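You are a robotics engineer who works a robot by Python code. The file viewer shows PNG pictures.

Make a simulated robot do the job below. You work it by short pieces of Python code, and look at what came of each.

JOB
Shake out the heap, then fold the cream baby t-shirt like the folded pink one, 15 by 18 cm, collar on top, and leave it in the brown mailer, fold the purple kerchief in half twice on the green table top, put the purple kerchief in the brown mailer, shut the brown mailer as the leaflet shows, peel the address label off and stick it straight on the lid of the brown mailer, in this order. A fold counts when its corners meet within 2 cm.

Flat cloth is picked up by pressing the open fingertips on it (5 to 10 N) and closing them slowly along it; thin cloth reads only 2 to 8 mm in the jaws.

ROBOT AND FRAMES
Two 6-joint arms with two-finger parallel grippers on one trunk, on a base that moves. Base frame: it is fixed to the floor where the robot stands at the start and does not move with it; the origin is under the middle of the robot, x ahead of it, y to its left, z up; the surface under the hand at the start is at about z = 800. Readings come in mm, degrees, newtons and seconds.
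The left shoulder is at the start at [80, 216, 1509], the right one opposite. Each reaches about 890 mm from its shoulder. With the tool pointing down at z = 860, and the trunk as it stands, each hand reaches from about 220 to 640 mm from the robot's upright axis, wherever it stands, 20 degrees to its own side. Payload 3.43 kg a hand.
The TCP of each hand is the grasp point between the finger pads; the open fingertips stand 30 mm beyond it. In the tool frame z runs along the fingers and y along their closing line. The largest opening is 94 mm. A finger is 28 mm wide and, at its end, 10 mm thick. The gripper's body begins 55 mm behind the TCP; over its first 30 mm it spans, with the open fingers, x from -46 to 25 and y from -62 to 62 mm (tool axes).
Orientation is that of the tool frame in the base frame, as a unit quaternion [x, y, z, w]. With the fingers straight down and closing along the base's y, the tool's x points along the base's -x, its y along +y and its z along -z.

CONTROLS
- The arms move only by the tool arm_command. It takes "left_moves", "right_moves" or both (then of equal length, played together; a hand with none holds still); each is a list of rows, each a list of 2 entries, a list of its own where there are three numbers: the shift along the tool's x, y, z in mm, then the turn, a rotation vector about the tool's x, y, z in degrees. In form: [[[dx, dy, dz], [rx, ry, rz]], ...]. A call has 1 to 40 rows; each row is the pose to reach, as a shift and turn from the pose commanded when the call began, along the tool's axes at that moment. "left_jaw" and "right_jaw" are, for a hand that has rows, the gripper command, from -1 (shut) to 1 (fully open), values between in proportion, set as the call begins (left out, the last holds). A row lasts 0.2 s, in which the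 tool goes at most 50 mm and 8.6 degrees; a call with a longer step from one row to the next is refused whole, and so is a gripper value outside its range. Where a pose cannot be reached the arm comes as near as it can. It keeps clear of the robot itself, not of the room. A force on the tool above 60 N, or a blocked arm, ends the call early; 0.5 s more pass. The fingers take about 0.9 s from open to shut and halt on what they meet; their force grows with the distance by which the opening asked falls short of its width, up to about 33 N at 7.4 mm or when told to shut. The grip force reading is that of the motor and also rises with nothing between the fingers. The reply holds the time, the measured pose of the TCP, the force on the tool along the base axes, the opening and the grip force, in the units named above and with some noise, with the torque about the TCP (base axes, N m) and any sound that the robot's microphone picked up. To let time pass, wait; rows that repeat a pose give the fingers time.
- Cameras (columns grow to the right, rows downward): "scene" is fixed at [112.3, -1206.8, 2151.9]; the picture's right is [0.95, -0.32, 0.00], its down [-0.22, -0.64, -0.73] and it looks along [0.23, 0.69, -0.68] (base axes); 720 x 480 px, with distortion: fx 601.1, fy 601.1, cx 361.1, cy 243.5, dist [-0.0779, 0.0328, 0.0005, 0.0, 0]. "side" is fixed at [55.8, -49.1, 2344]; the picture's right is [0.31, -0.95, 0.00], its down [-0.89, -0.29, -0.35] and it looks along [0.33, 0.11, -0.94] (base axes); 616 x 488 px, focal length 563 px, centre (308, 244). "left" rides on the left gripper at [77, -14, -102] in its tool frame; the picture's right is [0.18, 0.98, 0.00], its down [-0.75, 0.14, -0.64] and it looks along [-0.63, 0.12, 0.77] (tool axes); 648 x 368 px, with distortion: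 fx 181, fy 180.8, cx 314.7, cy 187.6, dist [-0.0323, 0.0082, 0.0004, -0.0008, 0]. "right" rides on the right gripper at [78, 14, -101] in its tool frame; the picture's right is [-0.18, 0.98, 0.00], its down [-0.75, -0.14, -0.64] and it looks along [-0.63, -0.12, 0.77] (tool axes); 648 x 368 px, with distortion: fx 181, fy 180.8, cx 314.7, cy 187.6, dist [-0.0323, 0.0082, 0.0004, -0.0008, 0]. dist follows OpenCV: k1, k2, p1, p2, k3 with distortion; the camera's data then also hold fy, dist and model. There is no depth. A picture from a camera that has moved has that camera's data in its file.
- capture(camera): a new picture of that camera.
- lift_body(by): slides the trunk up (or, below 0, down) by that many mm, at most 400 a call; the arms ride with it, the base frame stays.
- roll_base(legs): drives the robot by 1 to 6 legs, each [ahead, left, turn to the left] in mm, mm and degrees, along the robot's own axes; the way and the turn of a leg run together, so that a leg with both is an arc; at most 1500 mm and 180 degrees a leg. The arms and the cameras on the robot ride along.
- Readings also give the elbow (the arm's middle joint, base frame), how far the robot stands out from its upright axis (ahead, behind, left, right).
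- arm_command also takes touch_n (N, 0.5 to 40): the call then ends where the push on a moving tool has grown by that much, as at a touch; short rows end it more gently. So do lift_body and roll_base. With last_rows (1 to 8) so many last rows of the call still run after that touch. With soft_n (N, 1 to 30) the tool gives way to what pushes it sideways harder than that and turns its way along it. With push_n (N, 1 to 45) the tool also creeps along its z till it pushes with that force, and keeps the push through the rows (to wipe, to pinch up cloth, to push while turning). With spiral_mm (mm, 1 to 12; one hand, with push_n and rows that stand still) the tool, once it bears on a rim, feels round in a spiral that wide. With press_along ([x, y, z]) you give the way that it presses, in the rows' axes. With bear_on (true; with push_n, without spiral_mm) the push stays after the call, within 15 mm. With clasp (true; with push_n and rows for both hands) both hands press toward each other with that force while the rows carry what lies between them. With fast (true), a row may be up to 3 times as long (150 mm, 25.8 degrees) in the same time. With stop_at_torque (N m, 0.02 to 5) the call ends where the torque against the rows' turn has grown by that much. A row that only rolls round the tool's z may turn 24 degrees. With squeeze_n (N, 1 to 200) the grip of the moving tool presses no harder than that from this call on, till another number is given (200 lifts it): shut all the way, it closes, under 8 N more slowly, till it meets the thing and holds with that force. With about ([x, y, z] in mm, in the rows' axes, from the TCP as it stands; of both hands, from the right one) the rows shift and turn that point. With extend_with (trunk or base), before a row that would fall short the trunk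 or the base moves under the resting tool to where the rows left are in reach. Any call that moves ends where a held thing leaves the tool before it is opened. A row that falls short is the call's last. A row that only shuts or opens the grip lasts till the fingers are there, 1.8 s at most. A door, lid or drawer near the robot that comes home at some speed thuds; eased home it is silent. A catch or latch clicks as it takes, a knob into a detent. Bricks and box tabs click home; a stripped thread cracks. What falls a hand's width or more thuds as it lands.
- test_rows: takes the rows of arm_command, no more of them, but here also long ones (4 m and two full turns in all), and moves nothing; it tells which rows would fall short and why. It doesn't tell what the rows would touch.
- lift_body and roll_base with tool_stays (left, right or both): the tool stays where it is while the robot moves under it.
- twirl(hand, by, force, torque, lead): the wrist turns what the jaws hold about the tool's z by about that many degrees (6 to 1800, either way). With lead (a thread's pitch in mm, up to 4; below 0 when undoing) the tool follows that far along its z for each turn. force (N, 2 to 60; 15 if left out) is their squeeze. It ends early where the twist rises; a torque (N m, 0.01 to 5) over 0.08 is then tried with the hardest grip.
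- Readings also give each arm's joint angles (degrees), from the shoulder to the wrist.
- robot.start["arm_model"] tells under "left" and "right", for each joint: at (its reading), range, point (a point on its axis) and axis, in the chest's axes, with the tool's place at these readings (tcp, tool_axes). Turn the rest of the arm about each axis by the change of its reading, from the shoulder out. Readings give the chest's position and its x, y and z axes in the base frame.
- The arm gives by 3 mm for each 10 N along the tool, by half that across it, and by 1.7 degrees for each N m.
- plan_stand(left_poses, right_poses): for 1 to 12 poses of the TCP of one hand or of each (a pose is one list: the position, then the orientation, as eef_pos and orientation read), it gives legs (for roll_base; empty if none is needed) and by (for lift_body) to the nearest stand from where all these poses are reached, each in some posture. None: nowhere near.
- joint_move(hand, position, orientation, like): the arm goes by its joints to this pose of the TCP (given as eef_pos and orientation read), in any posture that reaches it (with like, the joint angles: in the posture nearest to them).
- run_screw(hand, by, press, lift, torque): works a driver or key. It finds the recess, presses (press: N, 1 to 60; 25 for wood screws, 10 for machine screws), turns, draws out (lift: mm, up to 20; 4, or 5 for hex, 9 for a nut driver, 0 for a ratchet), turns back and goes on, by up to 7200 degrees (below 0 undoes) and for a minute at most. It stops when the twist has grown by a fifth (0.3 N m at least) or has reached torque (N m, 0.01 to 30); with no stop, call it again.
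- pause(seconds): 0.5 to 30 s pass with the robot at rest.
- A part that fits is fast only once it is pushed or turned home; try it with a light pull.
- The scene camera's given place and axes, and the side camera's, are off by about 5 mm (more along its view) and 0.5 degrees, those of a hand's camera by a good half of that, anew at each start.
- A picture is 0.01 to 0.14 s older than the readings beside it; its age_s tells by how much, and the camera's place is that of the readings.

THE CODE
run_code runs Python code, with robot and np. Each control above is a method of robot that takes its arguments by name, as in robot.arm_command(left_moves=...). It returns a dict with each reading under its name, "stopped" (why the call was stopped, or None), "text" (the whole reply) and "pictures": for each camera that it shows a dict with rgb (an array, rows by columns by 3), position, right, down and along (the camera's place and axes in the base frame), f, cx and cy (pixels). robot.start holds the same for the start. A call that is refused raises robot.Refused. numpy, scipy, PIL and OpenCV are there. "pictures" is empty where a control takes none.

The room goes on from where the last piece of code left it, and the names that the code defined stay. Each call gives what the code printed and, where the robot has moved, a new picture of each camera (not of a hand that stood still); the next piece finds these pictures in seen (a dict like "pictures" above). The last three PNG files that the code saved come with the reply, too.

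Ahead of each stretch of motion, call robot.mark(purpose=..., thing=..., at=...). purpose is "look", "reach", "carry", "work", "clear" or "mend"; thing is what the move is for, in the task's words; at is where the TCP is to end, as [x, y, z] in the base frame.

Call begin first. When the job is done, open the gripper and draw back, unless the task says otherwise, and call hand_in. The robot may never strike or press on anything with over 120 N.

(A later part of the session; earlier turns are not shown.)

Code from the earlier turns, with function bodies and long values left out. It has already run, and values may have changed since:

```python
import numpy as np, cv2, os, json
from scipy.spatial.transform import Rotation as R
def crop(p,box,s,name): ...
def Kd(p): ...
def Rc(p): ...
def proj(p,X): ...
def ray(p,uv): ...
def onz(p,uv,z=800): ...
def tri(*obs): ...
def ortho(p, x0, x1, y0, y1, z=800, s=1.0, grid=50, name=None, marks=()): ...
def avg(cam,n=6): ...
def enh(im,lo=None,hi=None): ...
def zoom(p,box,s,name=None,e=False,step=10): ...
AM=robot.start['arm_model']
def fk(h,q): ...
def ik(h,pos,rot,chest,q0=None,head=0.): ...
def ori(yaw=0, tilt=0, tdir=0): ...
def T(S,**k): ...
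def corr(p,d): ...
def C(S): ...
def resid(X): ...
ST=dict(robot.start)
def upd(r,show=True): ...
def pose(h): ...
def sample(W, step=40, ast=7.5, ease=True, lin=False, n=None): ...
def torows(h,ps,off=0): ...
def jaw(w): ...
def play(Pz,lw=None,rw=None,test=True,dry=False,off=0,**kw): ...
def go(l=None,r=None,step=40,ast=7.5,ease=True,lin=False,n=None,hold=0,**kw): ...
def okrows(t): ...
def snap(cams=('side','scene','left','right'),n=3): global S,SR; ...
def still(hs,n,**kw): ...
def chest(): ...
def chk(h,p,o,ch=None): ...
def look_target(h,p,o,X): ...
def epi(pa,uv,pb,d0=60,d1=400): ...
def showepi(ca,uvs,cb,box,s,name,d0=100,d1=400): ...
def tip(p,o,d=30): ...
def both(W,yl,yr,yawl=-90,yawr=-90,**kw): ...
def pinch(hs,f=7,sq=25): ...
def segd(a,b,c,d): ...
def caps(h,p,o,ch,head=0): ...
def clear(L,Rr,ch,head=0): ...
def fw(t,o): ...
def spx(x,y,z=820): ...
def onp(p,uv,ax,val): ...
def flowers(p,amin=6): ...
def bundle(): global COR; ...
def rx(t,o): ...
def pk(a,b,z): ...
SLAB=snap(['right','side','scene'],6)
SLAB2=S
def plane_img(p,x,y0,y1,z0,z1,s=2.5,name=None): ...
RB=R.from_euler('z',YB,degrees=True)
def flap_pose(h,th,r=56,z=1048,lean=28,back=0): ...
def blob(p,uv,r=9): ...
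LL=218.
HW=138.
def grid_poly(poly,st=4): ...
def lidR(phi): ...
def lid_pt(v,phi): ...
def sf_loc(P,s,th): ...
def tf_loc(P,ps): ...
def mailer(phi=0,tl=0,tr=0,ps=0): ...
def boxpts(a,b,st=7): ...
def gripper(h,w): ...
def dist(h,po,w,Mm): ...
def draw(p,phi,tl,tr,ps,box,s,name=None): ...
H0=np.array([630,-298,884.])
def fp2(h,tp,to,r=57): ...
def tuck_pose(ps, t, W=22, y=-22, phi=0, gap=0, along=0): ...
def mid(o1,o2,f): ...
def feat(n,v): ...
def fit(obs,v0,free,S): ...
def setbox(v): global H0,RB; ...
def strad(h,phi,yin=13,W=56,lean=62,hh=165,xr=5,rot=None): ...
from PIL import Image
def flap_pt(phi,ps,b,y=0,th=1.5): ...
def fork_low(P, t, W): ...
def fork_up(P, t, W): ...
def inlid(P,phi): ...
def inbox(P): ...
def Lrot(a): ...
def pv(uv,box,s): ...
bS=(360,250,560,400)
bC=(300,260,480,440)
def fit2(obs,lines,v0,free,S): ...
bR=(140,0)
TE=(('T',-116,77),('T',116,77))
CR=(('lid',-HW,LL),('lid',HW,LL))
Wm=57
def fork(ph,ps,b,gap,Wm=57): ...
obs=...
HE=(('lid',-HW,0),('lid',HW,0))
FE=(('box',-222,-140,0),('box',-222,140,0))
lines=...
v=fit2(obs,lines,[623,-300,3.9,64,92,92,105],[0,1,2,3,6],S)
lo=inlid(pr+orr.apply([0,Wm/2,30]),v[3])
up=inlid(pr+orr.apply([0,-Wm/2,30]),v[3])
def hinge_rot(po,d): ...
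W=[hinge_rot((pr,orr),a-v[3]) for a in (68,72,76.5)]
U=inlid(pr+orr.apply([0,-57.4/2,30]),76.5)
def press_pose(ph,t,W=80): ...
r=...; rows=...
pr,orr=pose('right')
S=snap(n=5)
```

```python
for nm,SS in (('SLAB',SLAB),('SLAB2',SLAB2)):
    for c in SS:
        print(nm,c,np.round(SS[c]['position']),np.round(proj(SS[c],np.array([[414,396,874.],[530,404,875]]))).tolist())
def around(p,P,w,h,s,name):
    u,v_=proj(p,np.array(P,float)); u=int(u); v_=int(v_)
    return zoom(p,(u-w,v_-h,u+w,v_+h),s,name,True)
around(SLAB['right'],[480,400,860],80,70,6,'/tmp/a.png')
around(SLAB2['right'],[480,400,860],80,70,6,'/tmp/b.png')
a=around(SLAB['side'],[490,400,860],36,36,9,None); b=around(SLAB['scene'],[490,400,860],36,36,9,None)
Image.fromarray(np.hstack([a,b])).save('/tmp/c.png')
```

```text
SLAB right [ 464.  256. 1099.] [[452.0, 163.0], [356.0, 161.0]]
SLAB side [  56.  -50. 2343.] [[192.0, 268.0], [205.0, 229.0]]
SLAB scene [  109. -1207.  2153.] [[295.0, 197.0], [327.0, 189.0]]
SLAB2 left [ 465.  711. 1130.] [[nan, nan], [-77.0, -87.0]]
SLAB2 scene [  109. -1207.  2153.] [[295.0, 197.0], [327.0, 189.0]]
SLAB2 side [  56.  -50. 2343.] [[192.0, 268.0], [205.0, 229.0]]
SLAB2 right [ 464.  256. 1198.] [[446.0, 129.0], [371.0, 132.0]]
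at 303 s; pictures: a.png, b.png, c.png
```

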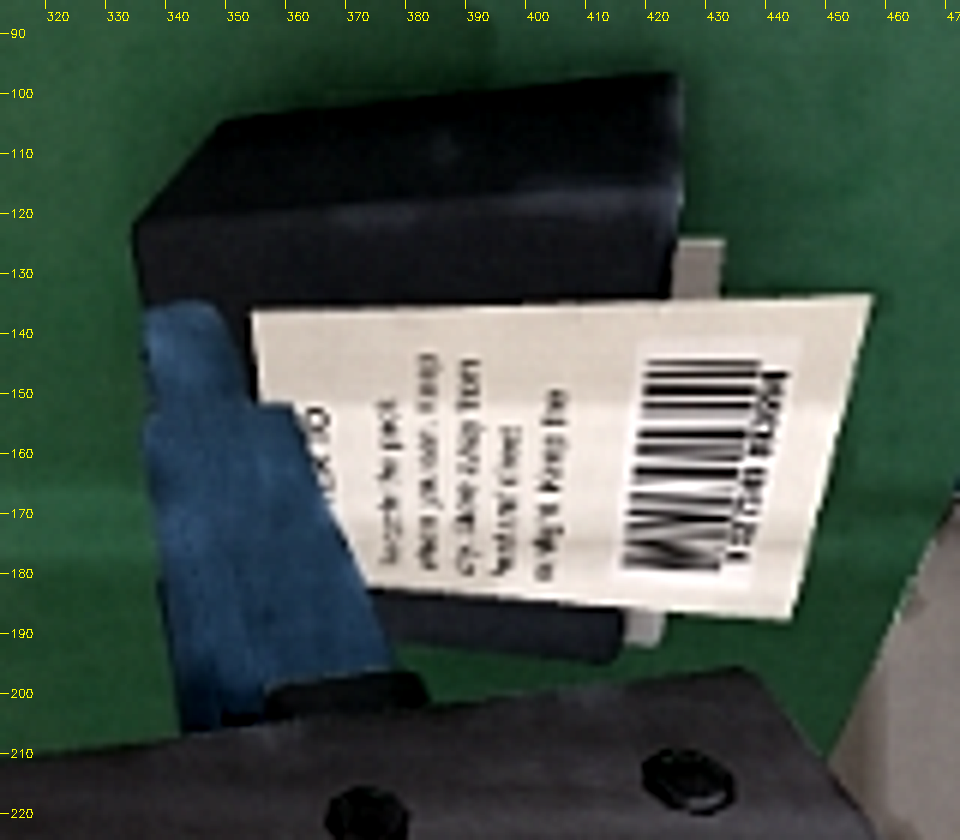

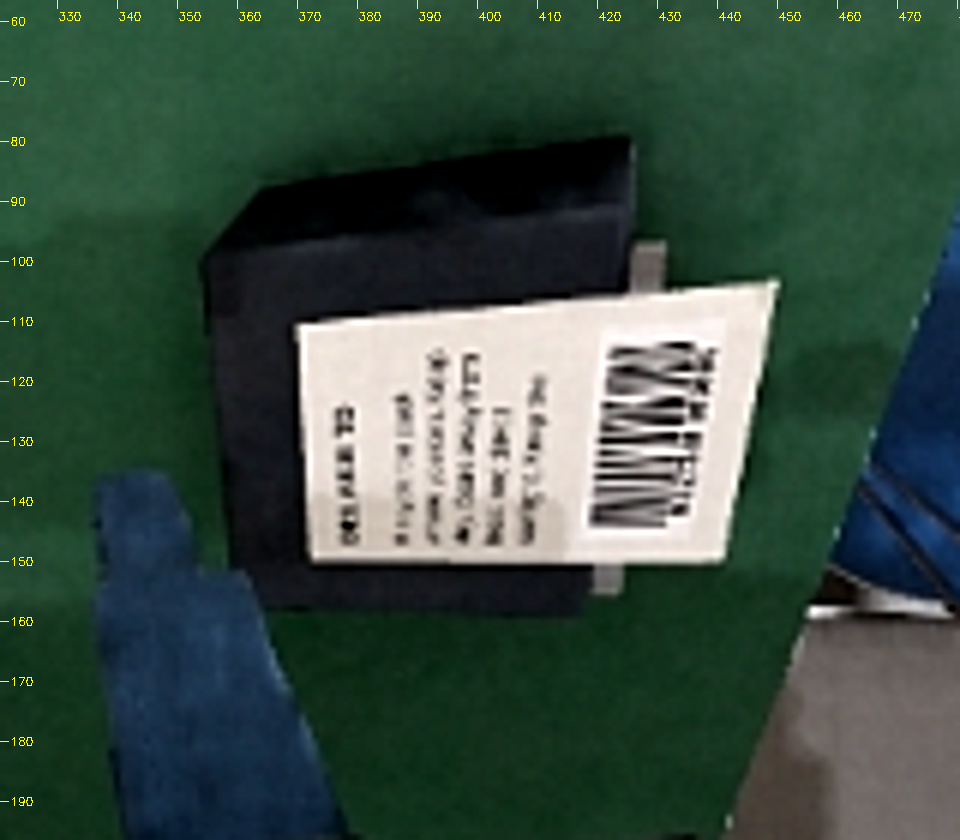

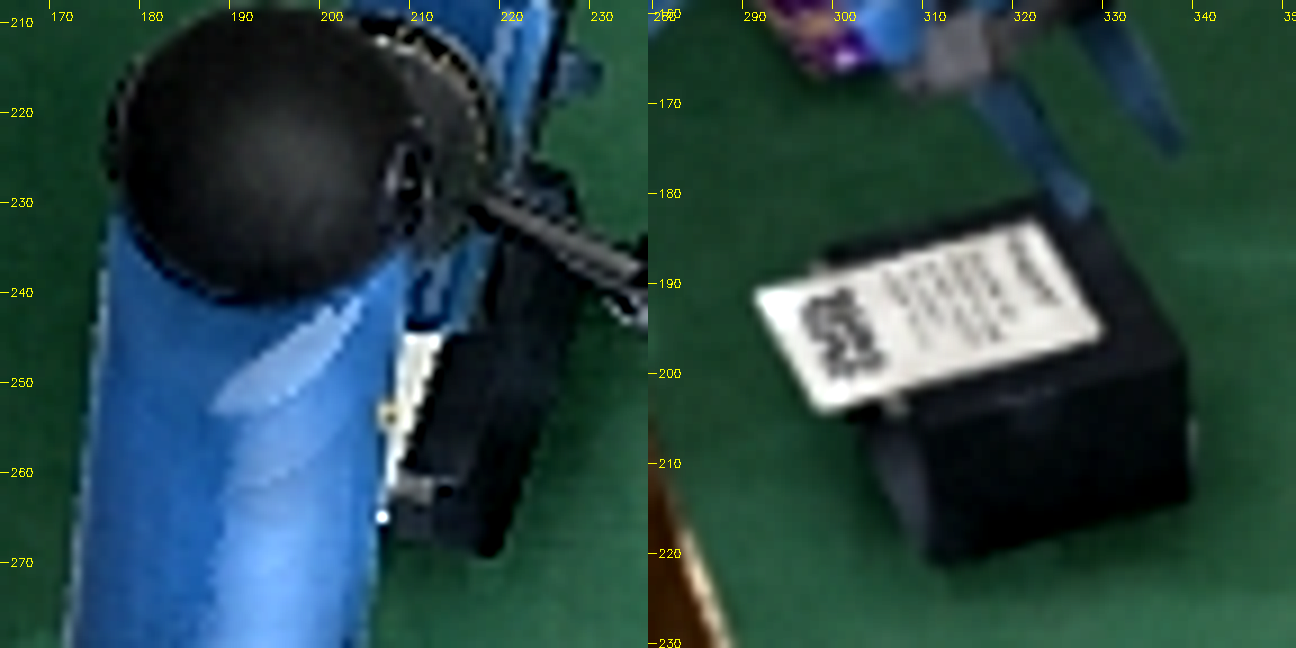

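```python
SS={'a':SLAB['right'],'b':SLAB2['right'],'scene':SLAB2['scene'],'side':SLAB2['side']}
ua=proj(SLAB['right'],np.array([480,400,860.])).astype(int)-[80,70]; ub=proj(SLAB2['right'],np.array([480,400,860.])).astype(int)-[80,70]; uc=proj(SLAB['scene'],np.array([490,400,860.])).astype(int)-[36,36]
LC={}
for n,a,b,c in (('nearR',(873,294),(779,280),(819-648,414)),('nearL',(792,620),(724,562),(753-648,291)),('farR',(251,312),(297,324),(1104-648,333)),('farL',None,(311,562),(1034-648,219)),('lipR',(725,240),(666,241),None),('lipL',(660,645),(621,594),None)):
    kw={'b':pv(b,ub,6)}
    if a: kw['a']=pv(a,ua,6)
    if c: kw['scene']=pv(c,uc,9)
    LC[n]=T(SS,**kw); print(n,LC[n],'on875',onz(SS['b'],pv(b,ub,6),875).round(1), onz(SS['a'],pv(a,ua,6),875).round(1) if a else '')
def oh(pitch,yaw=0,side=1):  # fingers forward, pitched down; camera on +y (side=1)
    M=np.array([[0,side,0],[0,0,side],[1,0,0.]]).T
    return R.from_euler('z',yaw,degrees=True)*R.from_euler('y',pitch,degrees=True)*R.from_matrix(M)
pick=tip([434,397,875],oh(0,3.7)); pre=tip([385,394,878],oh(0,3.7)); peel=tip([450,398,935],oh(28,3.7))
plc=tip(H0+RB.apply([-109+58-96*np.cos(.26),0,2+96*np.sin(.26)]),oh(15,4.2)); out=(plc[0]+[-45,0,8],plc[1])
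prs=tip(H0+RB.apply([-70,0,2]),ori(94,22,90))
res=[]
for bx in (40,-20,-80):
  for by in (-302,-200,-100,0,100):
    for cz in (1489,1400,1300):
        ch=np.array([bx,by,cz]); o=[]
        for po in (pre,peel,plc,out):
            b=min((ik('left',*po,ch,q0)[:2] for q0 in ([0,20,0,80,0,0,-90],[-10,-30,0,80,-60,40,-40])),key=lambda t:t[1]); o.append(b)
        e=ik('right',*prs,ch,ST['right_joint angles'])[1]
        ok=[int(x[1]<1) for x in o]+[int(e<1)]
        if sum(ok)>=4: print(bx,by,cz,ok,o[0][0].round(),o[2][0].round())
print(np.array(AM['left']['range']).round().tolist())
```

```text
nearR (array([417. , 359.3, 870.1]), [0.4, 0.8, 0.1]) on875 [417.8 357.1 875. ] [417.7 357.9 875. ]
nearL (array([411.8, 434.5, 873.8]), [0.6, 0.5, 0.4]) on875 [412.6 432.9 875. ] [412.7 433.5 875. ]
farR (array([531.2, 365.2, 874.7]), [0.2, 0.3, 0.1]) on875 [531.3 364.8 875. ] [531.1 365.5 875. ]
farL (array([525.4, 440.2, 876.9]), [0.2, 0.1]) on875 [526.  441.2 875. ] 
lipR (array([443.7, 344.3, 884.7]), [0.2, 0.2]) on875 [443.2 347.1 875. ] [442.5 348.3 875. ]
lipL (array([436.3, 444.2, 877. ]), [0.1, 0.1]) on875 [436.  445.3 875. ] [436.2 445.9 875. ]
40 -302 1400 [0, 1, 1, 1, 1] [ 86.  36.   0.  12. -85.  82. -42.] [-61. -12.   0.  96. -76. -65.  -1.]
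40 -302 1300 [1, 1, 1, 1, 1] [ 86.  20.   0.  59. -89.  83. -11.] [-61. -12.   0. 115. -69. -70. -20.]
40 -200 1400 [1, 1, 1, 1, 1] [ 85.   9.   0.  55. -86.  82. -26.] [-69.   3.   0.  81. -76. -72.   1.]
40 -200 1300 [1, 1, 1, 1, 0] [ 85.   2.   0.  83. -89.  81.  -4.] [-69.   2.   0. 100. -71. -77. -17.]
40 -100 1400 [1, 1, 1, 1, 1] [ 83.  -8.   0.  75. -86.  80. -23.] [-73.  20.   0.  58. -77. -75.   8.]
40 -100 1300 [1, 1, 1, 1, 0] [ 83. -14.   0.  99. -89.  80.  -4.] [-73.  17.   0.  80. -73. -80. -11.]
40 0 1300 [1, 1, 1, 1, 0] [ 79. -29.   0. 110. -88.  76.  -9.] [-76.  36.   0.  50. -75. -80.   1.]
-20 -302 1400 [0, 1, 1, 1, 1] [ 79.  36.   0.  12. -80.  76. -42.] [-51.  -6.   0.  91. -75. -55.  -4.]
-20 -302 1300 [1, 1, 1, 1, 1] [ 79.  22.   0.  56. -87.  76. -12.] [-51.  -7.   0. 110. -65. -62. -24.]
-20 -200 1400 [1, 1, 1, 1, 1] [ 76.  11.   0.  53. -82.  74. -27.] [-60.   7.   0.  76. -77. -64.   0.]
-20 -200 1300 [1, 1, 1, 1, 1] [ 76.   4.   0.  81. -88.  72.  -5.] [-60.   6.   0.  95. -69. -69. -19.]
-20 -100 1400 [1, 1, 1, 1, 1] [ 71.  -6.   0.  73. -81.  69. -25.] [-66.  25.   0.  51. -79. -68.  10.]
-20 -100 1300 [1, 1, 1, 1, 0] [ 71. -11.   0.  97. -88.  67.  -4.] [-66.  21.   0.  75. -72. -73. -11.]
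-20 0 1300 [1, 1, 1, 1, 0] [ 61. -26.   0. 108. -85.  58.  -9.] [-70.  41.   0.  40. -77. -73.   4.]
-80 -302 1400 [0, 1, 1, 1, 1] [ 72.  37.   0.  12. -76.  69. -42.] [-43.   0.   0.  85. -75. -48.  -6.]
-80 -302 1300 [1, 1, 1, 1, 1] [ 72.  25.   0.  51. -85.  69. -15.] [-43.  -1.   0. 103. -61. -55. -28.]
-80 -200 1400 [1, 1, 1, 1, 1] [ 67.  15.   0.  47. -77.  67. -31.] [-53.  13.   0.  68. -78. -57.   1.]
-80 -200 1300 [1, 1, 1, 1, 1] [ 67.   7.   0.  78. -87.  64.  -6.] [-53.  11.   0.  89. -67. -62. -20.]
-80 -100 1400 [1, 1, 1, 1, 1] [ 60.  -2.   0.  69. -75.  60. -27.] [-60.  32.   0.  38. -83. -61.  14.]
-80 -100 1300 [1, 1, 1, 1, 1] [ 60.  -8.   0.  94. -87.  57.  -5.] [-60.  26.   0.  67. -72. -66. -11.]
-80 0 1300 [1, 1, 1, 1, 1] [ 47. -20.   0. 104. -84.  44.  -8.] [-65.  54.   0.  15. -82. -66.  16.]
[[-107.0, 107.0], [-66.0, 124.0], [0.0, 0.0], [2.0, 147.0], [-164.0, 164.0], [-115.0, 115.0], [-172.0, 172.0]]
at 303 s; pictures: none, as the robot has not moved
```

```python
ch0=chest(); print(ch0)
for cz in (1360,1340,1320):
    ch=np.array([ch0[0],ch0[1],cz]); print(cz)
    for nm,po in (('pre',pre),('pick',pick),('peel',peel),('plc',plc),('out',out)):
        q,e,pts=min((ik('left',*po,ch,q0,0.8) for q0 in ([0,20,0,80,0,0,-90],[-10,-30,0,80,-60,40,-40])),key=lambda t:t[1]); print('  ',nm,q.round(),round(e,1),pts[3].round(),pts[5].round())
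    for t,td in ((15,0),(25,30),(30,45)):
        for z in (2,90):
            po=tip(H0+RB.apply([-70,-z*.6,z]),RB*ori(90,t,td)); q,e,pts=ik('right',*po,ch,ST['right_joint angles'],.8); print('   R',t,td,z,q.round(),round(e,1))
def pl7(po): return list(map(float,po[0]))+list(map(float,po[1].as_quat()))
print(robot.plan_stand(left_poses=[pl7(p) for p in (pre,pick,peel,plc,out)],right_poses=[pl7(tip(H0+RB.apply([-70,0,2]),RB*ori(90,25,30)))])['text'])
```

```text
[  43.1 -302.3 1488.8]
1360
   pre [ 85.  27.   0.  36. -87.  83. -27.] 0.0 [ 133.  114. 1056.] [150. 379. 878.]
   pick [ 80.  32.   0.  27. -83.  79. -32.] 0.0 [ 157.  133. 1071.] [199. 382. 875.]
   peel [  75.   21.    0.   77.   59.  -78. -164.] 0.0 [ 162.   75. 1036.] [ 243.  385. 1045.]
   plc [-62. -12.   0. 104. -73. -67.  -9.] 0.0 [ 99. -49. 998.] [ 254. -327.  972.]
   out [-71. -16.   0. 108. -74. -75.  -7.] 0.0 [  99.  -28. 1001.] [ 209. -327.  980.]
   R 15 0 2 [ -28.   13.    0.  102.   -6. -101.  -67.] 0.0
   R 15 0 90 [ -22.   16.    0.  115.   -5. -115.  -75.] 3.8
   R 25 30 2 [-23.   6.   0. 108.   4. -89. -69.] 0.0
   R 25 30 90 [ -15.   10.    0.  121.    8. -106.  -74.] 0.0
   R 30 45 2 [-18.   4.   0. 108.  15. -86. -73.] 0.0
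   R 30 45 90 [ -10.    9.    0.  120.   19. -104.  -75.] 0.0
1340
   pre [ 85.  24.   0.  45. -87.  83. -21.] 0.0 [ 132.   95. 1024.] [150. 379. 878.]
   pick [ 80.  27.   0.  40. -85.  78. -24.] 0.0 [ 153.  108. 1034.] [199. 382. 875.]
   peel [  75.   22.    0.   80.   58.  -80. -161.] 0.0 [ 162.   77. 1017.] [ 243.  385. 1045.]
   plc [-62. -13.   0. 108. -71. -68. -12.] 0.0 [ 99. -48. 978.] [ 254. -327.  972.]
   out [-71. -16.   0. 112. -73. -76. -11.] 0.0 [ 98. -28. 981.] [ 209. -327.  980.]
   R 15 0 2 [ -28.   14.    0.  104.   -6. -104.  -67.] 0.0
   R 15 0 90 [ -22.   16.    0.  117.   -5. -115.  -75.] 14.3
   R 25 30 2 [-23.   7.   0. 111.   4. -93. -69.] 0.0
   R 25 30 90 [ -15.   12.    0.  122.    8. -110.  -74.] 0.0
   R 30 45 2 [-18.   5.   0. 111.  15. -90. -72.] 0.0
   R 30 45 90 [ -10.   10.    0.  122.   19. -107.  -74.] 0.0
1320
   pre [ 85.  22.   0.  53. -88.  83. -15.] 0.0 [131.  83. 998.] [150. 379. 878.]
   pick [ 80.  24.   0.  49. -86.  77. -18.] 0.0 [ 150.   94. 1005.] [199. 382. 875.]
   peel [  75.   22.    0.   83.   58.  -82. -158.] 0.0 [163.  79. 998.] [ 243.  385. 1045.]
   plc [-62. -13.   0. 112. -70. -69. -16.] 0.0 [ 99. -48. 958.] [ 254. -327.  972.]
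   out [-71. -16.   0. 115. -72. -77. -14.] 0.0 [ 98. -28. 961.] [ 209. -327.  980.]
   R 15 0 2 [ -28.   15.    0.  106.   -7. -107.  -68.] 0.0
   R 15 0 90 [ -22.   16.    0.  119.   -6. -115.  -75.] 24.6
   R 25 30 2 [-23.   8.   0. 113.   4. -96. -69.] 0.0
   R 25 30 90 [ -15.   14.    0.  124.    8. -113.  -73.] 0.0
   R 30 45 2 [-18.   6.   0. 113.  15. -93. -71.] 0.0
   R 30 45 90 [ -10.   13.    0.  124.   19. -111.  -72.] 0.0
legs: [[-150.0, 75.0, 0.0]]
by: -300.0
at 303 s; pictures: scene, side
```

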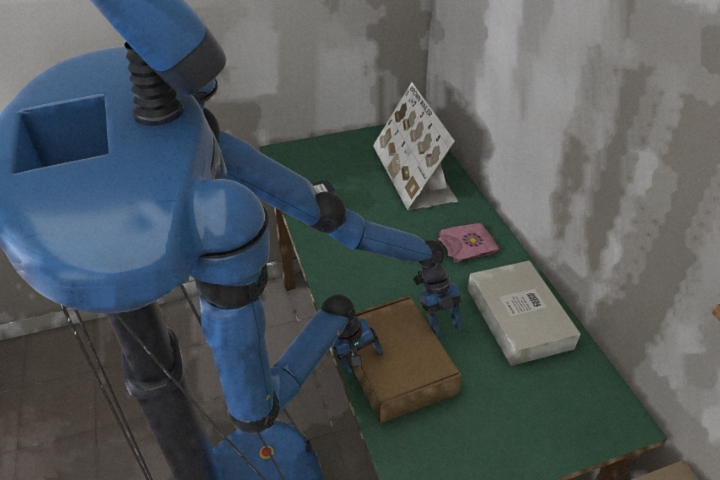

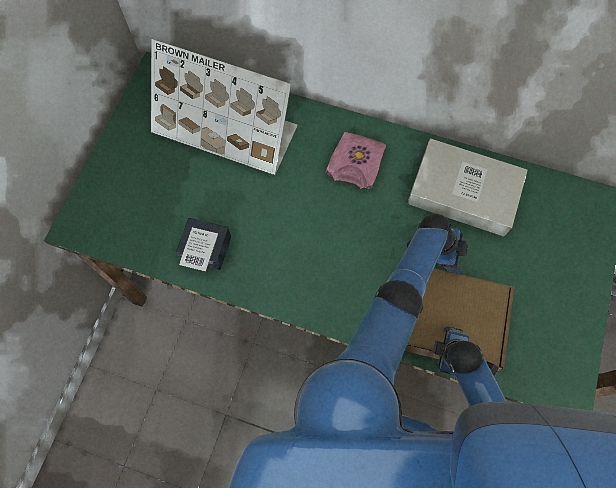

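```python
def track(h,poses,ch,q0,head=.8,every=1,show=True):
    q=np.array(q0,float); out=[]
    for i,po in enumerate(poses):
        q,e,pts=ik(h,*po,ch,q,head); out.append(np.r_[q,e])
        if show and (i%every==0 or i==len(poses)-1): print('  ',np.round(po[0]),q.round(),round(e,1),'elb',pts[3].round())
    return np.array(out)
lift=tip([440,390,975],oh(28,3.7)); hov=(plc[0]+[0,0,60],oh(22,4.2))
for d in ((-150,75,-300),(-120,75,-280),(-120,100,-300),(-100,50,-300)):
    ch=ch0+d; print(d,ch)
    path=sample({'left':[pre,pick,peel,lift,hov,plc,out]},lin=True)['left']
    o=track('left',[pre]+path,ch,[60,20,0,90,80,-60,-160],show=False)
    print(' min',o.min(0).round(),'max',o.max(0).round(),'first',o[0].round(),'last',o[-1].round())
    for t,td in ((25,30),(35,35)):
        for z in (2,70):
            po=tip(H0+RB.apply([-70,-z*.6,z]),RB*ori(90,t,td)); q,e,pts=ik('right',*po,ch,ST['right_joint angles'],.8); print('   R',t,td,z,q.round(),round(e,1),clear(plc,po,ch,.8))
for nm,po in (('pre',pre),('pick',pick),('plc',plc),('out',out)):
    print(nm,robot.plan_stand(left_poses=[pl7(po)])['text'].replace('\n',' '))
```

```text
(-150, 75, -300) [-106.9 -227.3 1188.8]
 min [ -54.    5.    0.   86.  -58.  -86. -166.    0.] max [ 64.  29.   0. 140.  83. -57. -42.   0.] first [  64.   12.    0.   91.   83.  -62. -165.    0.] last [-54.  12.   0. 111. -58. -72. -42.   0.]
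   R 25 30 2 [  -8.   35.    0.   96.   11. -108.  -80.] 0.0 clr -17 (2, 1) err 0/0 j4 104/96
   R 25 30 70 [  -4.   41.    0.   99.   14. -115.  -81.] 10.4 clr 4 (1, 0) err 0/10 j4 104/99
   R 35 35 2 [  -5.   30.    0.  101.   19. -101.  -80.] 0.0 clr 0 (2, 1) err 0/0 j4 104/101
   R 35 35 70 [  -0.   37.    0.  104.   22. -111.  -79.] 0.0 clr 26 (2, 1) err 0/0 j4 104/104
(-120, 75, -280) [ -76.9 -227.3 1208.8]
 min [ -57.   -3.    0.   86.  -61.  -87. -169.    0.] max [ 68.  25.   0. 144.  85. -60. -38.   0.] first [  68.   10.    0.   90.   85.  -66. -169.    0.] last [-57.   8.   0. 112. -61. -74. -38.   0.]
   R 25 30 2 [  -9.   30.    0.  102.   11. -109.  -79.] 0.0 clr -15 (2, 1) err 0/0 j4 106/102
   R 25 30 70 [  -4.   35.    0.  106.   14. -115.  -81.] 13.9 clr 6 (1, 0) err 0/14 j4 106/106
   R 35 35 2 [  -6.   25.    0.  107.   18. -101.  -79.] 0.0 clr 1 (2, 1) err 0/0 j4 106/107
   R 35 35 70 [  -0.   32.    0.  110.   22. -111.  -79.] 0.0 clr 25 (1, 0) err 0/0 j4 106/110
(-120, 100, -300) [ -76.9 -202.3 1188.8]
 min [ -59.    0.    0.   94.  -62.  -89. -164.    0.] max [ 67.  24.   0. 146.  83. -59. -39.   0.] first [  67.    6.    0.   98.   83.  -65. -164.    0.] last [-59.  12.   0. 110. -62. -76. -39.   0.]
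   R 25 30 2 [  -6.   31.    0.  104.   12. -113.  -81.] 0.0 clr -25 (2, 1) err 0/0 j4 104/104
   R 25 30 70 [  -1.   35.    0.  108.   16. -115.  -82.] 24.8 clr -2 (1, 0) err 0/25 j4 104/108
   R 35 35 2 [  -2.   26.    0.  109.   20. -104.  -80.] 0.0 clr -8 (2, 1) err 0/0 j4 104/109
   R 35 35 70 [   3.   34.    0.  111.   25. -115.  -80.] 0.0 clr 13 (1, 0) err 0/0 j4 104/111
(-100, 50, -300) [ -56.9 -252.3 1188.8]
 min [ -58.   -2.    0.   86.  -61.  -90. -167.    0.] max [ 72.  28.   0. 147.  85. -64. -42.   8.] first [  72.   13.    0.   90.   85.  -69. -166.    0.] last [-58.   4.   0. 120. -61. -76. -42.   0.]
   R 25 30 2 [ -12.   30.    0.  107.    9. -113.  -76.] 0.0 clr -13 (3, 1) err 0/0 j4 114/107
   R 25 30 70 [  -7.   33.    0.  111.   13. -115.  -77.] 27.4 clr 22 (2, 1) err 0/27 j4 114/111
   R 35 35 2 [  -9.   25.    0.  112.   17. -104.  -75.] 0.0 clr 4 (3, 1) err 0/0 j4 114/112
   R 35 35 70 [  -4.   32.    0.  115.   21. -115.  -75.] 0.8 clr 36 (1, 0) err 0/1 j4 114/115
pre legs: [] by: -400.0
pick legs: [] by: -400.0
plc legs: [[0.0, -150.0, 0.0]] by: 0.0
out legs: [[0.0, -150.0, 0.0]] by: 0.0
at 303 s; pictures: scene, side
```

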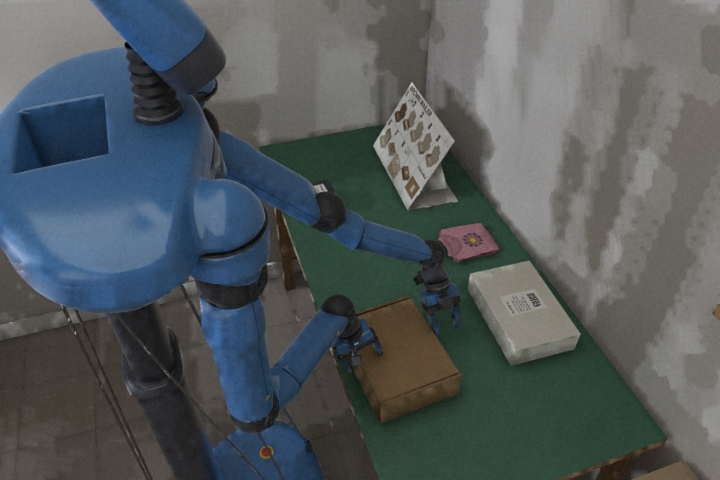

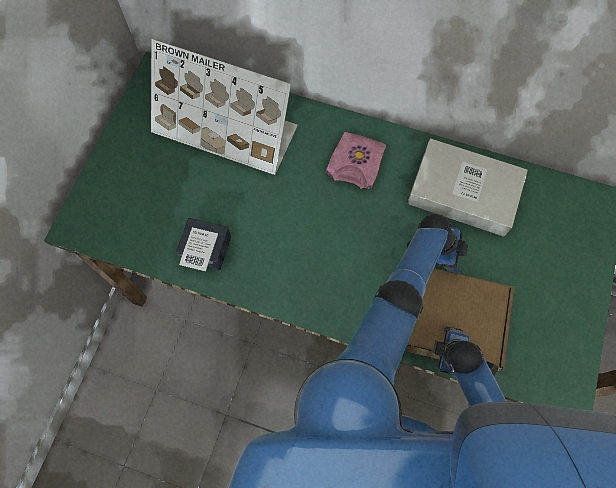

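```python
def LP_(side):
    pick=tip([434,397,874],oh(0,3.7,side)); pre=tip([390,394,876],oh(0,3.7,side)); peel=tip([448,398,920],oh(25,3.7,side))
    lift=tip([445,385,960],oh(28,3.7,side))
    plc=tip(H0+RB.apply([-109+58-96*np.cos(.26),0,2+96*np.sin(.26)]),oh(15,4.2,side)); out=(plc[0]+[-40,0,10],plc[1]); hov=(plc[0]+[0,0,55],oh(24,4.2,side))
    return [pre,pick,peel,lift,hov,plc,out]
rg=np.array(AM['left']['range'])
for side in (-1,):
  Ls=LP_(side); path=[Ls[0]]+sample({'left':Ls},step=70,ast=12,lin=True)['left']
  for bx in (40,-30,-90):
    for by in (-302,-350,-400):
      for cz in (1330,1270,1210):
        ch=np.array([bx,by,cz])
        o=track('left',path,ch,[80,25,0,45,90,-80,-20 if side<0 else -160],show=False)
        if o[:,7].max()>1: continue
        po=tip(H0+RB.apply([-70,0,2]),RB*ori(90,32,45)); po2=tip(H0+RB.apply([-60,-45,70]),RB*ori(90,32,45))
        q,e,_=ik('right',*po,ch,ST['right_joint angles'],.8); q2,e2,_=ik('right',*po2,ch,ST['right_joint angles'],.8)
        old=ST['left_joint angles']; ST['left_joint angles']=list(o[-2,:7])
        print(ch,'j4',o[:,3].min().round(),o[:,3].max().round(),'j6',o[:,5].max().round(),o[:,5].min().round(),'j7',o[:,6].min().round(),o[:,6].max().round(),'j1',o[:,0].min().round(),o[:,0].max().round(),'| R j6',q[5].round(),q2[5].round(),round(e+e2),clear(Ls[5],po,ch,.8))
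        ST['left_joint angles']=old
```

```text
[  40 -302 1330] j4 45.0 140.0 j6 -43.0 -83.0 j7 -20.0 167.0 j1 -69.0 84.0 | R j6 -89.0 -102.0 0 clr 28 (3, 3) err 0/0 j4 110/112
[ -30 -302 1330] j4 38.0 133.0 j6 -48.0 -76.0 j7 -24.0 161.0 j1 -56.0 76.0 | R j6 -87.0 -99.0 0 clr 28 (3, 3) err 0/0 j4 104/99
[ -30 -302 1270] j4 59.0 142.0 j6 -60.0 -82.0 j7 -8.0 151.0 j1 -56.0 76.0 | R j6 -96.0 -108.0 0 clr 18 (4, 1) err 0/0 j4 113/105
[ -30 -350 1270] j4 40.0 142.0 j6 -58.0 -82.0 j7 -16.0 148.0 j1 -50.0 77.0 | R j6 -94.0 -105.0 0 clr 27 (4, 1) err 0/0 j4 119/102
[ -90 -302 1330] j4 18.0 125.0 j6 -50.0 -70.0 j7 -35.0 157.0 j1 -48.0 69.0 | R j6 -83.0 -94.0 0 clr 28 (3, 3) err 0/0 j4 97/85
[ -90 -302 1270] j4 52.0 133.0 j6 -57.0 -76.0 j7 -12.0 146.0 j1 -48.0 69.0 | R j6 -92.0 -102.0 0 clr 28 (3, 3) err 0/0 j4 106/92
[ -90 -302 1210] j4 67.0 139.0 j6 -63.0 -83.0 j7 2.0 136.0 j1 -48.0 69.0 | R j6 -100.0 -110.0 0 clr 6 (4, 1) err 0/0 j4 114/96
[ -90 -350 1270] j4 25.0 133.0 j6 -53.0 -76.0 j7 -25.0 142.0 j1 -41.0 71.0 | R j6 -89.0 -100.0 0 clr 28 (3, 3) err 0/0 j4 112/88
[ -90 -350 1210] j4 50.0 139.0 j6 -60.0 -82.0 j7 -5.0 132.0 j1 -41.0 71.0 | R j6 -98.0 -107.0 0 clr 16 (4, 1) err 0/0 j4 120/93
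at 303 s; pictures: none, as the robot has not moved
```

```python
def fkw(h,q,ch,head=1.1):
    Rb=R.from_euler('z',head,degrees=True); a,b,_=fk(h,np.array(q,float)); return (Rb.apply(a)+ch,Rb*R.from_matrix(b))
Ls=LP_(-1)
def build(d):
    d=np.array(d,float); sh=lambda po:(po[0]-d,po[1])
    pl,ol=pose('left'); pr,orr=pose('right')
    up=(pl+[-8,25,85],ol); q1=ik('left',*up,ch0,ST['left_joint angles'],1.1)[0]
    q2=ik('left',*sh(Ls[0]),ch0,[80,25,0,45,90,-80,-20],1.1)[0]
    mids=[fkw('left',q1+(q2-q1)*f+np.array([0,-8,0,14,0,0,0])*np.sin(np.pi*f),ch0) for f in (.25,.5,.75)]
    return up,mids,sh,q1,q2
for d in ((0,0,-160),(-60,0,-200)):
    up,mids,sh,q1,q2=build(d); print(d,q1.round(),q2.round(),[m[0].round().tolist() for m in mids])
    wait=tip(H0+RB.apply([-60,-45,70]),RB*ori(90,32,45)); prs=tip(H0+RB.apply([-70,0,2]),RB*ori(90,32,45))
    rup=(pr+[0,0,60],orr)
    L=[up]+mids+[sh(p) for p in Ls[:4]]+[(sh(Ls[3])[0]*.5+sh(Ls[4])[0]*.5,mid(Ls[3][1],Ls[4][1],.5))]+[sh(p) for p in Ls[4:]]
    Rr=[rup]+[sh(wait)]*9+[sh(prs)]*2
    t=robot.test_rows(left_moves=torows('left',L,0),right_moves=torows('right',Rr,0)); print(len(L),len(Rr),t['text'])
```

```text
(0, 0, -160) [ -9.  29.   0.  61.  27. -81. -81.] [ 84.  23.   0.  49.  93. -82. -18.] [[653.0, -85.0, 980.0], [608.0, 81.0, 998.0], [518.0, 246.0, 1017.0]]
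12 12 left hand would fall short: row 9, 10, 11, 12 (row 9: the arm would meet the robot's body; short by 121.0 mm and 1.0 degrees; no clear posture reaches the last pose from here; it does with the base -100.0 mm ahead and 0.0 to the left and the trunk moved by -150.0; with extend_with the robot looks for a place from which the rows are in reach)
(-60, 0, -200) [ -9.  29.   0.  61.  27. -81. -81.] [ 77.  21.   0.  59.  93. -75. -10.] [[663.0, -99.0, 993.0], [632.0, 62.0, 1024.0], [559.0, 231.0, 1052.0]]
12 12 left hand would fall short: row 12 (row 12: the arm would meet the other arm; short by 21.0 mm and 0.0 degrees; the last pose is in reach with the trunk moved by -50.0 mm; with extend_with the robot looks for a place from which the rows are in reach)
right hand would fall short: row 11, 12 (row 11: the arm would meet the other arm; short by 77.0 mm and 0.0 degrees; another posture of the arm reaches the last pose; with extend_with the robot looks for a place from which the rows are in reach)
at 303 s; pictures: scene, side
```

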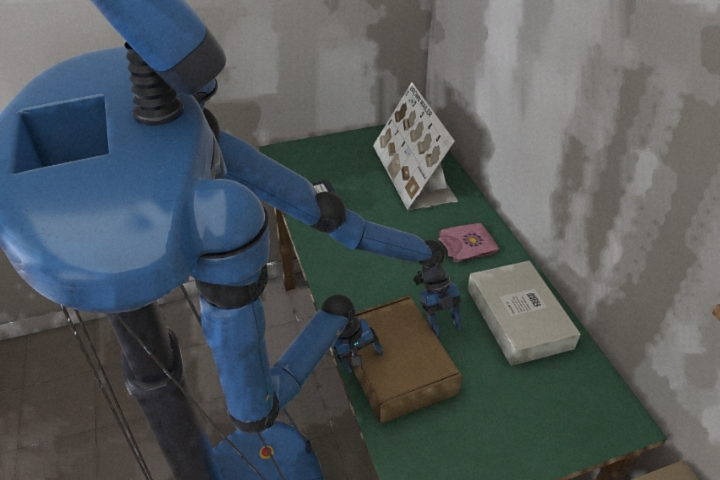

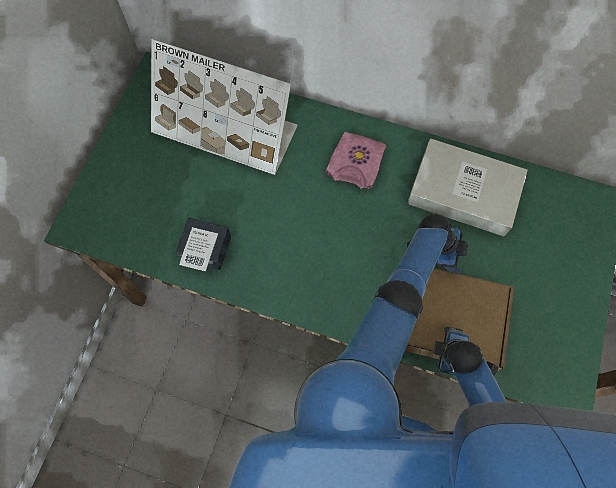

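```python
def trial(d,Ro,xr=-68):
    up,mids,sh,q1,q2=build(d); pr,orr=pose('right')
    wait=tip(H0+RB.apply([xr+5,-50,65]),Ro); prs=tip(H0+RB.apply([xr,0,2]),Ro)
    L=[up]+mids+[sh(p) for p in Ls[:4]]+[(sh(Ls[3])[0]*.5+sh(Ls[4])[0]*.5,mid(Ls[3][1],Ls[4][1],.5))]+[sh(Ls[4]),sh(Ls[5]),sh(Ls[5]),sh(Ls[6])]
    Rr=[(pr+[0,0,60],orr)]+[sh(wait)]*10+[sh(prs)]*2
    t=robot.test_rows(left_moves=torows('left',L,0),right_moves=torows('right',Rr,0))
    import re
    return [x[:130] for x in t['text'].split('\n')]
for d in ((-80,0,-200),(-100,-20,-210)):
    for ya,t,td in ((90,30,75),(90,35,90),(90,20,90),(120,32,80)):
        print(d,(ya,t,td),trial(d,RB*ori(ya,t,td)))
```

```text
(-80, 0, -200) (90, 30, 75) ['left hand would fall short: row 13 (row 13: the arm would meet the other arm; short by 40.0 mm and 0.0 degrees; the last pose is i', 'right hand would fall short: row 12 (row 12: the arm would meet the other arm; short by 6.0 mm and 0.0 degrees; another posture of']
(-80, 0, -200) (90, 35, 90) ['every row is in reach']
(-80, 0, -200) (90, 20, 90) ['left hand would fall short: row 10, 11, 13 (row 10: the arm would meet the other arm; short by 8.0 mm and 0.0 degrees; the last po', 'right hand would fall short: row 2, 3, 4, 5, 6, 7, 8, 9, 10, 11, 12, 13 (row 2: joint 5 at its end (1 is at the shoulder); short b']
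(-80, 0, -200) (120, 32, 80) ['every row is in reach']
(-100, -20, -210) (90, 30, 75) ['every row is in reach']
(-100, -20, -210) (90, 35, 90) ['every row is in reach']
(-100, -20, -210) (90, 20, 90) ['right hand would fall short: row 2, 3, 4, 5, 6, 7, 8, 9, 10, 11 (row 2: joint 5 at its end (1 is at the shoulder); short by 86.0 m']
(-100, -20, -210) (120, 32, 80) ['every row is in reach']
at 303 s; pictures: scene, side
```

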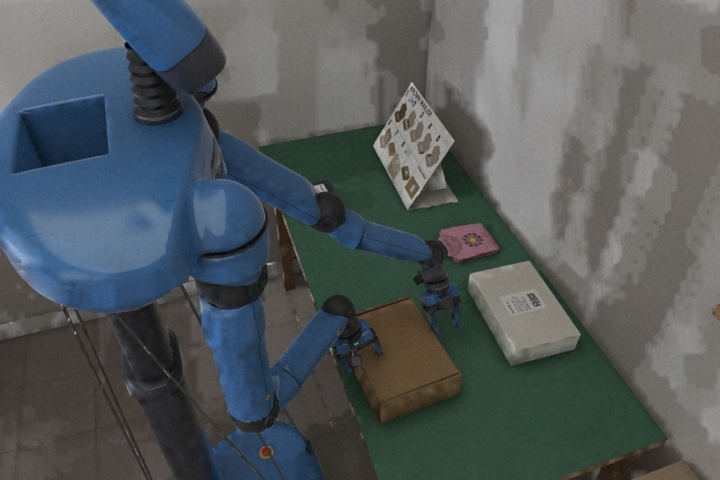

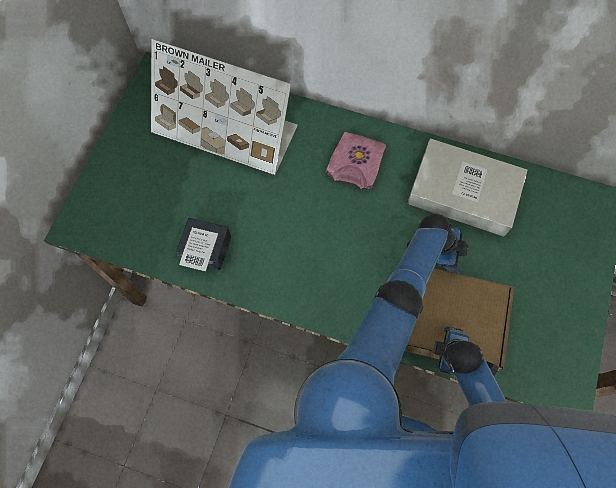

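```python
d=np.array([-100,-20,-210.])
pl,ol=pose('left'); pr,orr=pose('right')
Ro=RB*ori(90,35,88)
wait=tip(H0+RB.apply([-66,-55,62]),Ro)
Lend=(Ls[0][0]-d+[-12,0,35],oh(6,3.7,-1))
up=(pl+[2,25,70],ol); q1=ik('left',*up,ch0,ST['left_joint angles'],1.1)[0]
q2=ik('left',*Lend,ch0,[80,25,0,45,90,-80,-20],1.1)[0]; print(q1.round(),q2.round())
mids=[fkw('left',q1+(q2-q1)*f+np.array([0,-6,0,14,0,0,0])*np.sin(np.pi*f),ch0) for f in (.2,.4,.6,.8)]
Rend=(wait[0]+[100,20,0],Ro)
rup=(pr+[0,0,50],orr)
Rm=[(rup[0]+(Rend[0]-rup[0])*f+[0,0,22*np.sin(np.pi*f)],mid(orr,Ro,f)) for f in (.15,.4,.65,.88)]
Pz=sample({'left':[pose('left'),up]+mids+[Lend],'right':[pose('right'),rup]+Rm+[Rend]},step=47,ast=8.2)
for a,b in zip(Pz['left'],Pz['right']): print(a[0].round(),b[0].round(),dist('left',a,56,mailer(90,90,90,90))[:14],dist('right',b,80,mailer(90,90,90,90))[:14])
t=play(Pz,dry=True)
```

```text
[ -9.  31.   0.  54.  27. -77. -83.] [ 74.  24.   0.  67.  83. -72.   3.]
[ 664. -276.  910.] [ 410. -315.  917.] fing-lid 6 cam fing-lid 15 fi
[ 666. -260.  954.] [ 410. -315.  948.] fing-lid 35 ca fing-tuck 36 f
[ 671. -235.  970.] [ 412. -315.  955.] fing-lid 54 fi fing-tuck 39 f
[ 680. -205.  979.] [ 420. -316.  958.] fing-lid 68 fi fing-tuck 37 f
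[ 690. -171.  986.] [ 431. -318.  960.] fing-lid 82 fi fing-tuck 36 f
[ 696. -137.  994.] [ 443. -320.  962.] fing-lid 96 fi fing-tuck 36 f
[ 697. -104. 1003.] [ 455. -322.  965.] fing-lid 111 f fing-lid 39 fi
[ 695.  -70. 1014.] [ 470. -325.  970.] fing-lid 133 f fing-lid 44 fi
[ 693.  -36. 1025.] [ 486. -327.  975.] fing-lid 159 f fing-lid 49 fi
[ 6.900e+02 -1.000e+00  1.035e+03] [ 503. -330.  978.] fing-lid 188 f fing-lid 53 fi
[ 686.   34. 1045.] [ 519. -333.  980.] fing-lid 219 f fing-lid 55 fi
[ 678.   69. 1054.] [ 535. -336.  981.] fing-lid 251 f fing-lid 57 fi
[ 666.  104. 1063.] [ 551. -338.  982.] fing-lid 284 f fing-lid 59 fi
[ 652.  139. 1071.] [ 566. -341.  983.] fing-lid 318 f fing-lid 60 fi
[ 638.  174. 1079.] [ 582. -344.  983.] fing-lid 353 f fing-lid 61 fi
[ 620.  208. 1086.] [ 598. -346.  981.] cam-lid 380 ca fing-lid 60 fi
[ 600.  242. 1092.] [ 613. -349.  979.] cam-lid 406 ca fing-lid 59 fi
[ 578.  276. 1098.] [ 627. -351.  977.] cam-lid 433 ca fing-lid 57 fi
[ 554.  308. 1104.] [ 637. -353.  975.] cam-lid 457 ca fing-lid 56 fi
[ 527.  339. 1109.] [ 646. -354.  974.] cam-L 481 cam- fing-lid 55 fi
[ 497.  369. 1114.] [ 654. -356.  973.] cam-L 506 cam- fing-lid 54 fi
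[ 465.  398. 1119.] [ 660. -357.  971.] cam-L 532 cam- fing-lid 53 fi
[ 448.  412. 1121.] [ 663. -357.  971.] cam-lid 545 ca fing-lid 53 fi
23 rows every row is in reach
at 303 s; pictures: scene, side
```

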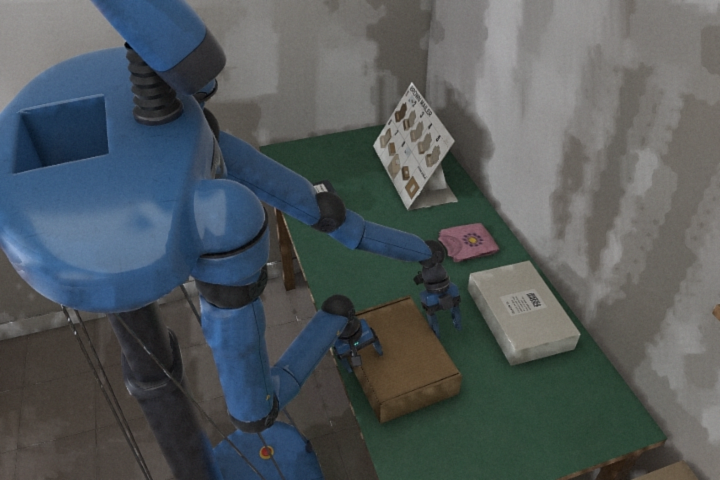

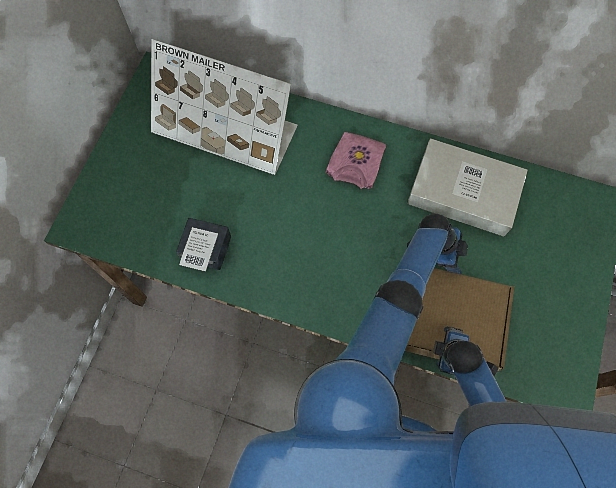

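```python
robot.mark(purpose='clear',thing='brown mailer',at=Pz['right'][1][0].tolist())
r=play({h:Pz[h][:2] for h in Pz})
S=snap(n=5)
draw(S['right'],90,90,90,90,np.array([140,0,460,240]),3,'/tmp/a.png')
draw(S['scene'],90,90,90,90,np.array([300,260,480,440]),5,'/tmp/c.png')
```

```text
t=303.9 stop=None
 l [ 665.3 -259.7  953.1] F[-1.3 -2.   1. ] w=56.0 g=0.1 q=[-10.  31.   0.  54.  27. -76. -83.]
 r [ 410.1 -314.6  945.1] F[-0.9 -0.4  0.5] w=80.5 g=0.0 q=[-40.  -9.   0. 108. -10. -87. -53.]
at 304 s; pictures: scene, right, left, side, a.png, c.png
```

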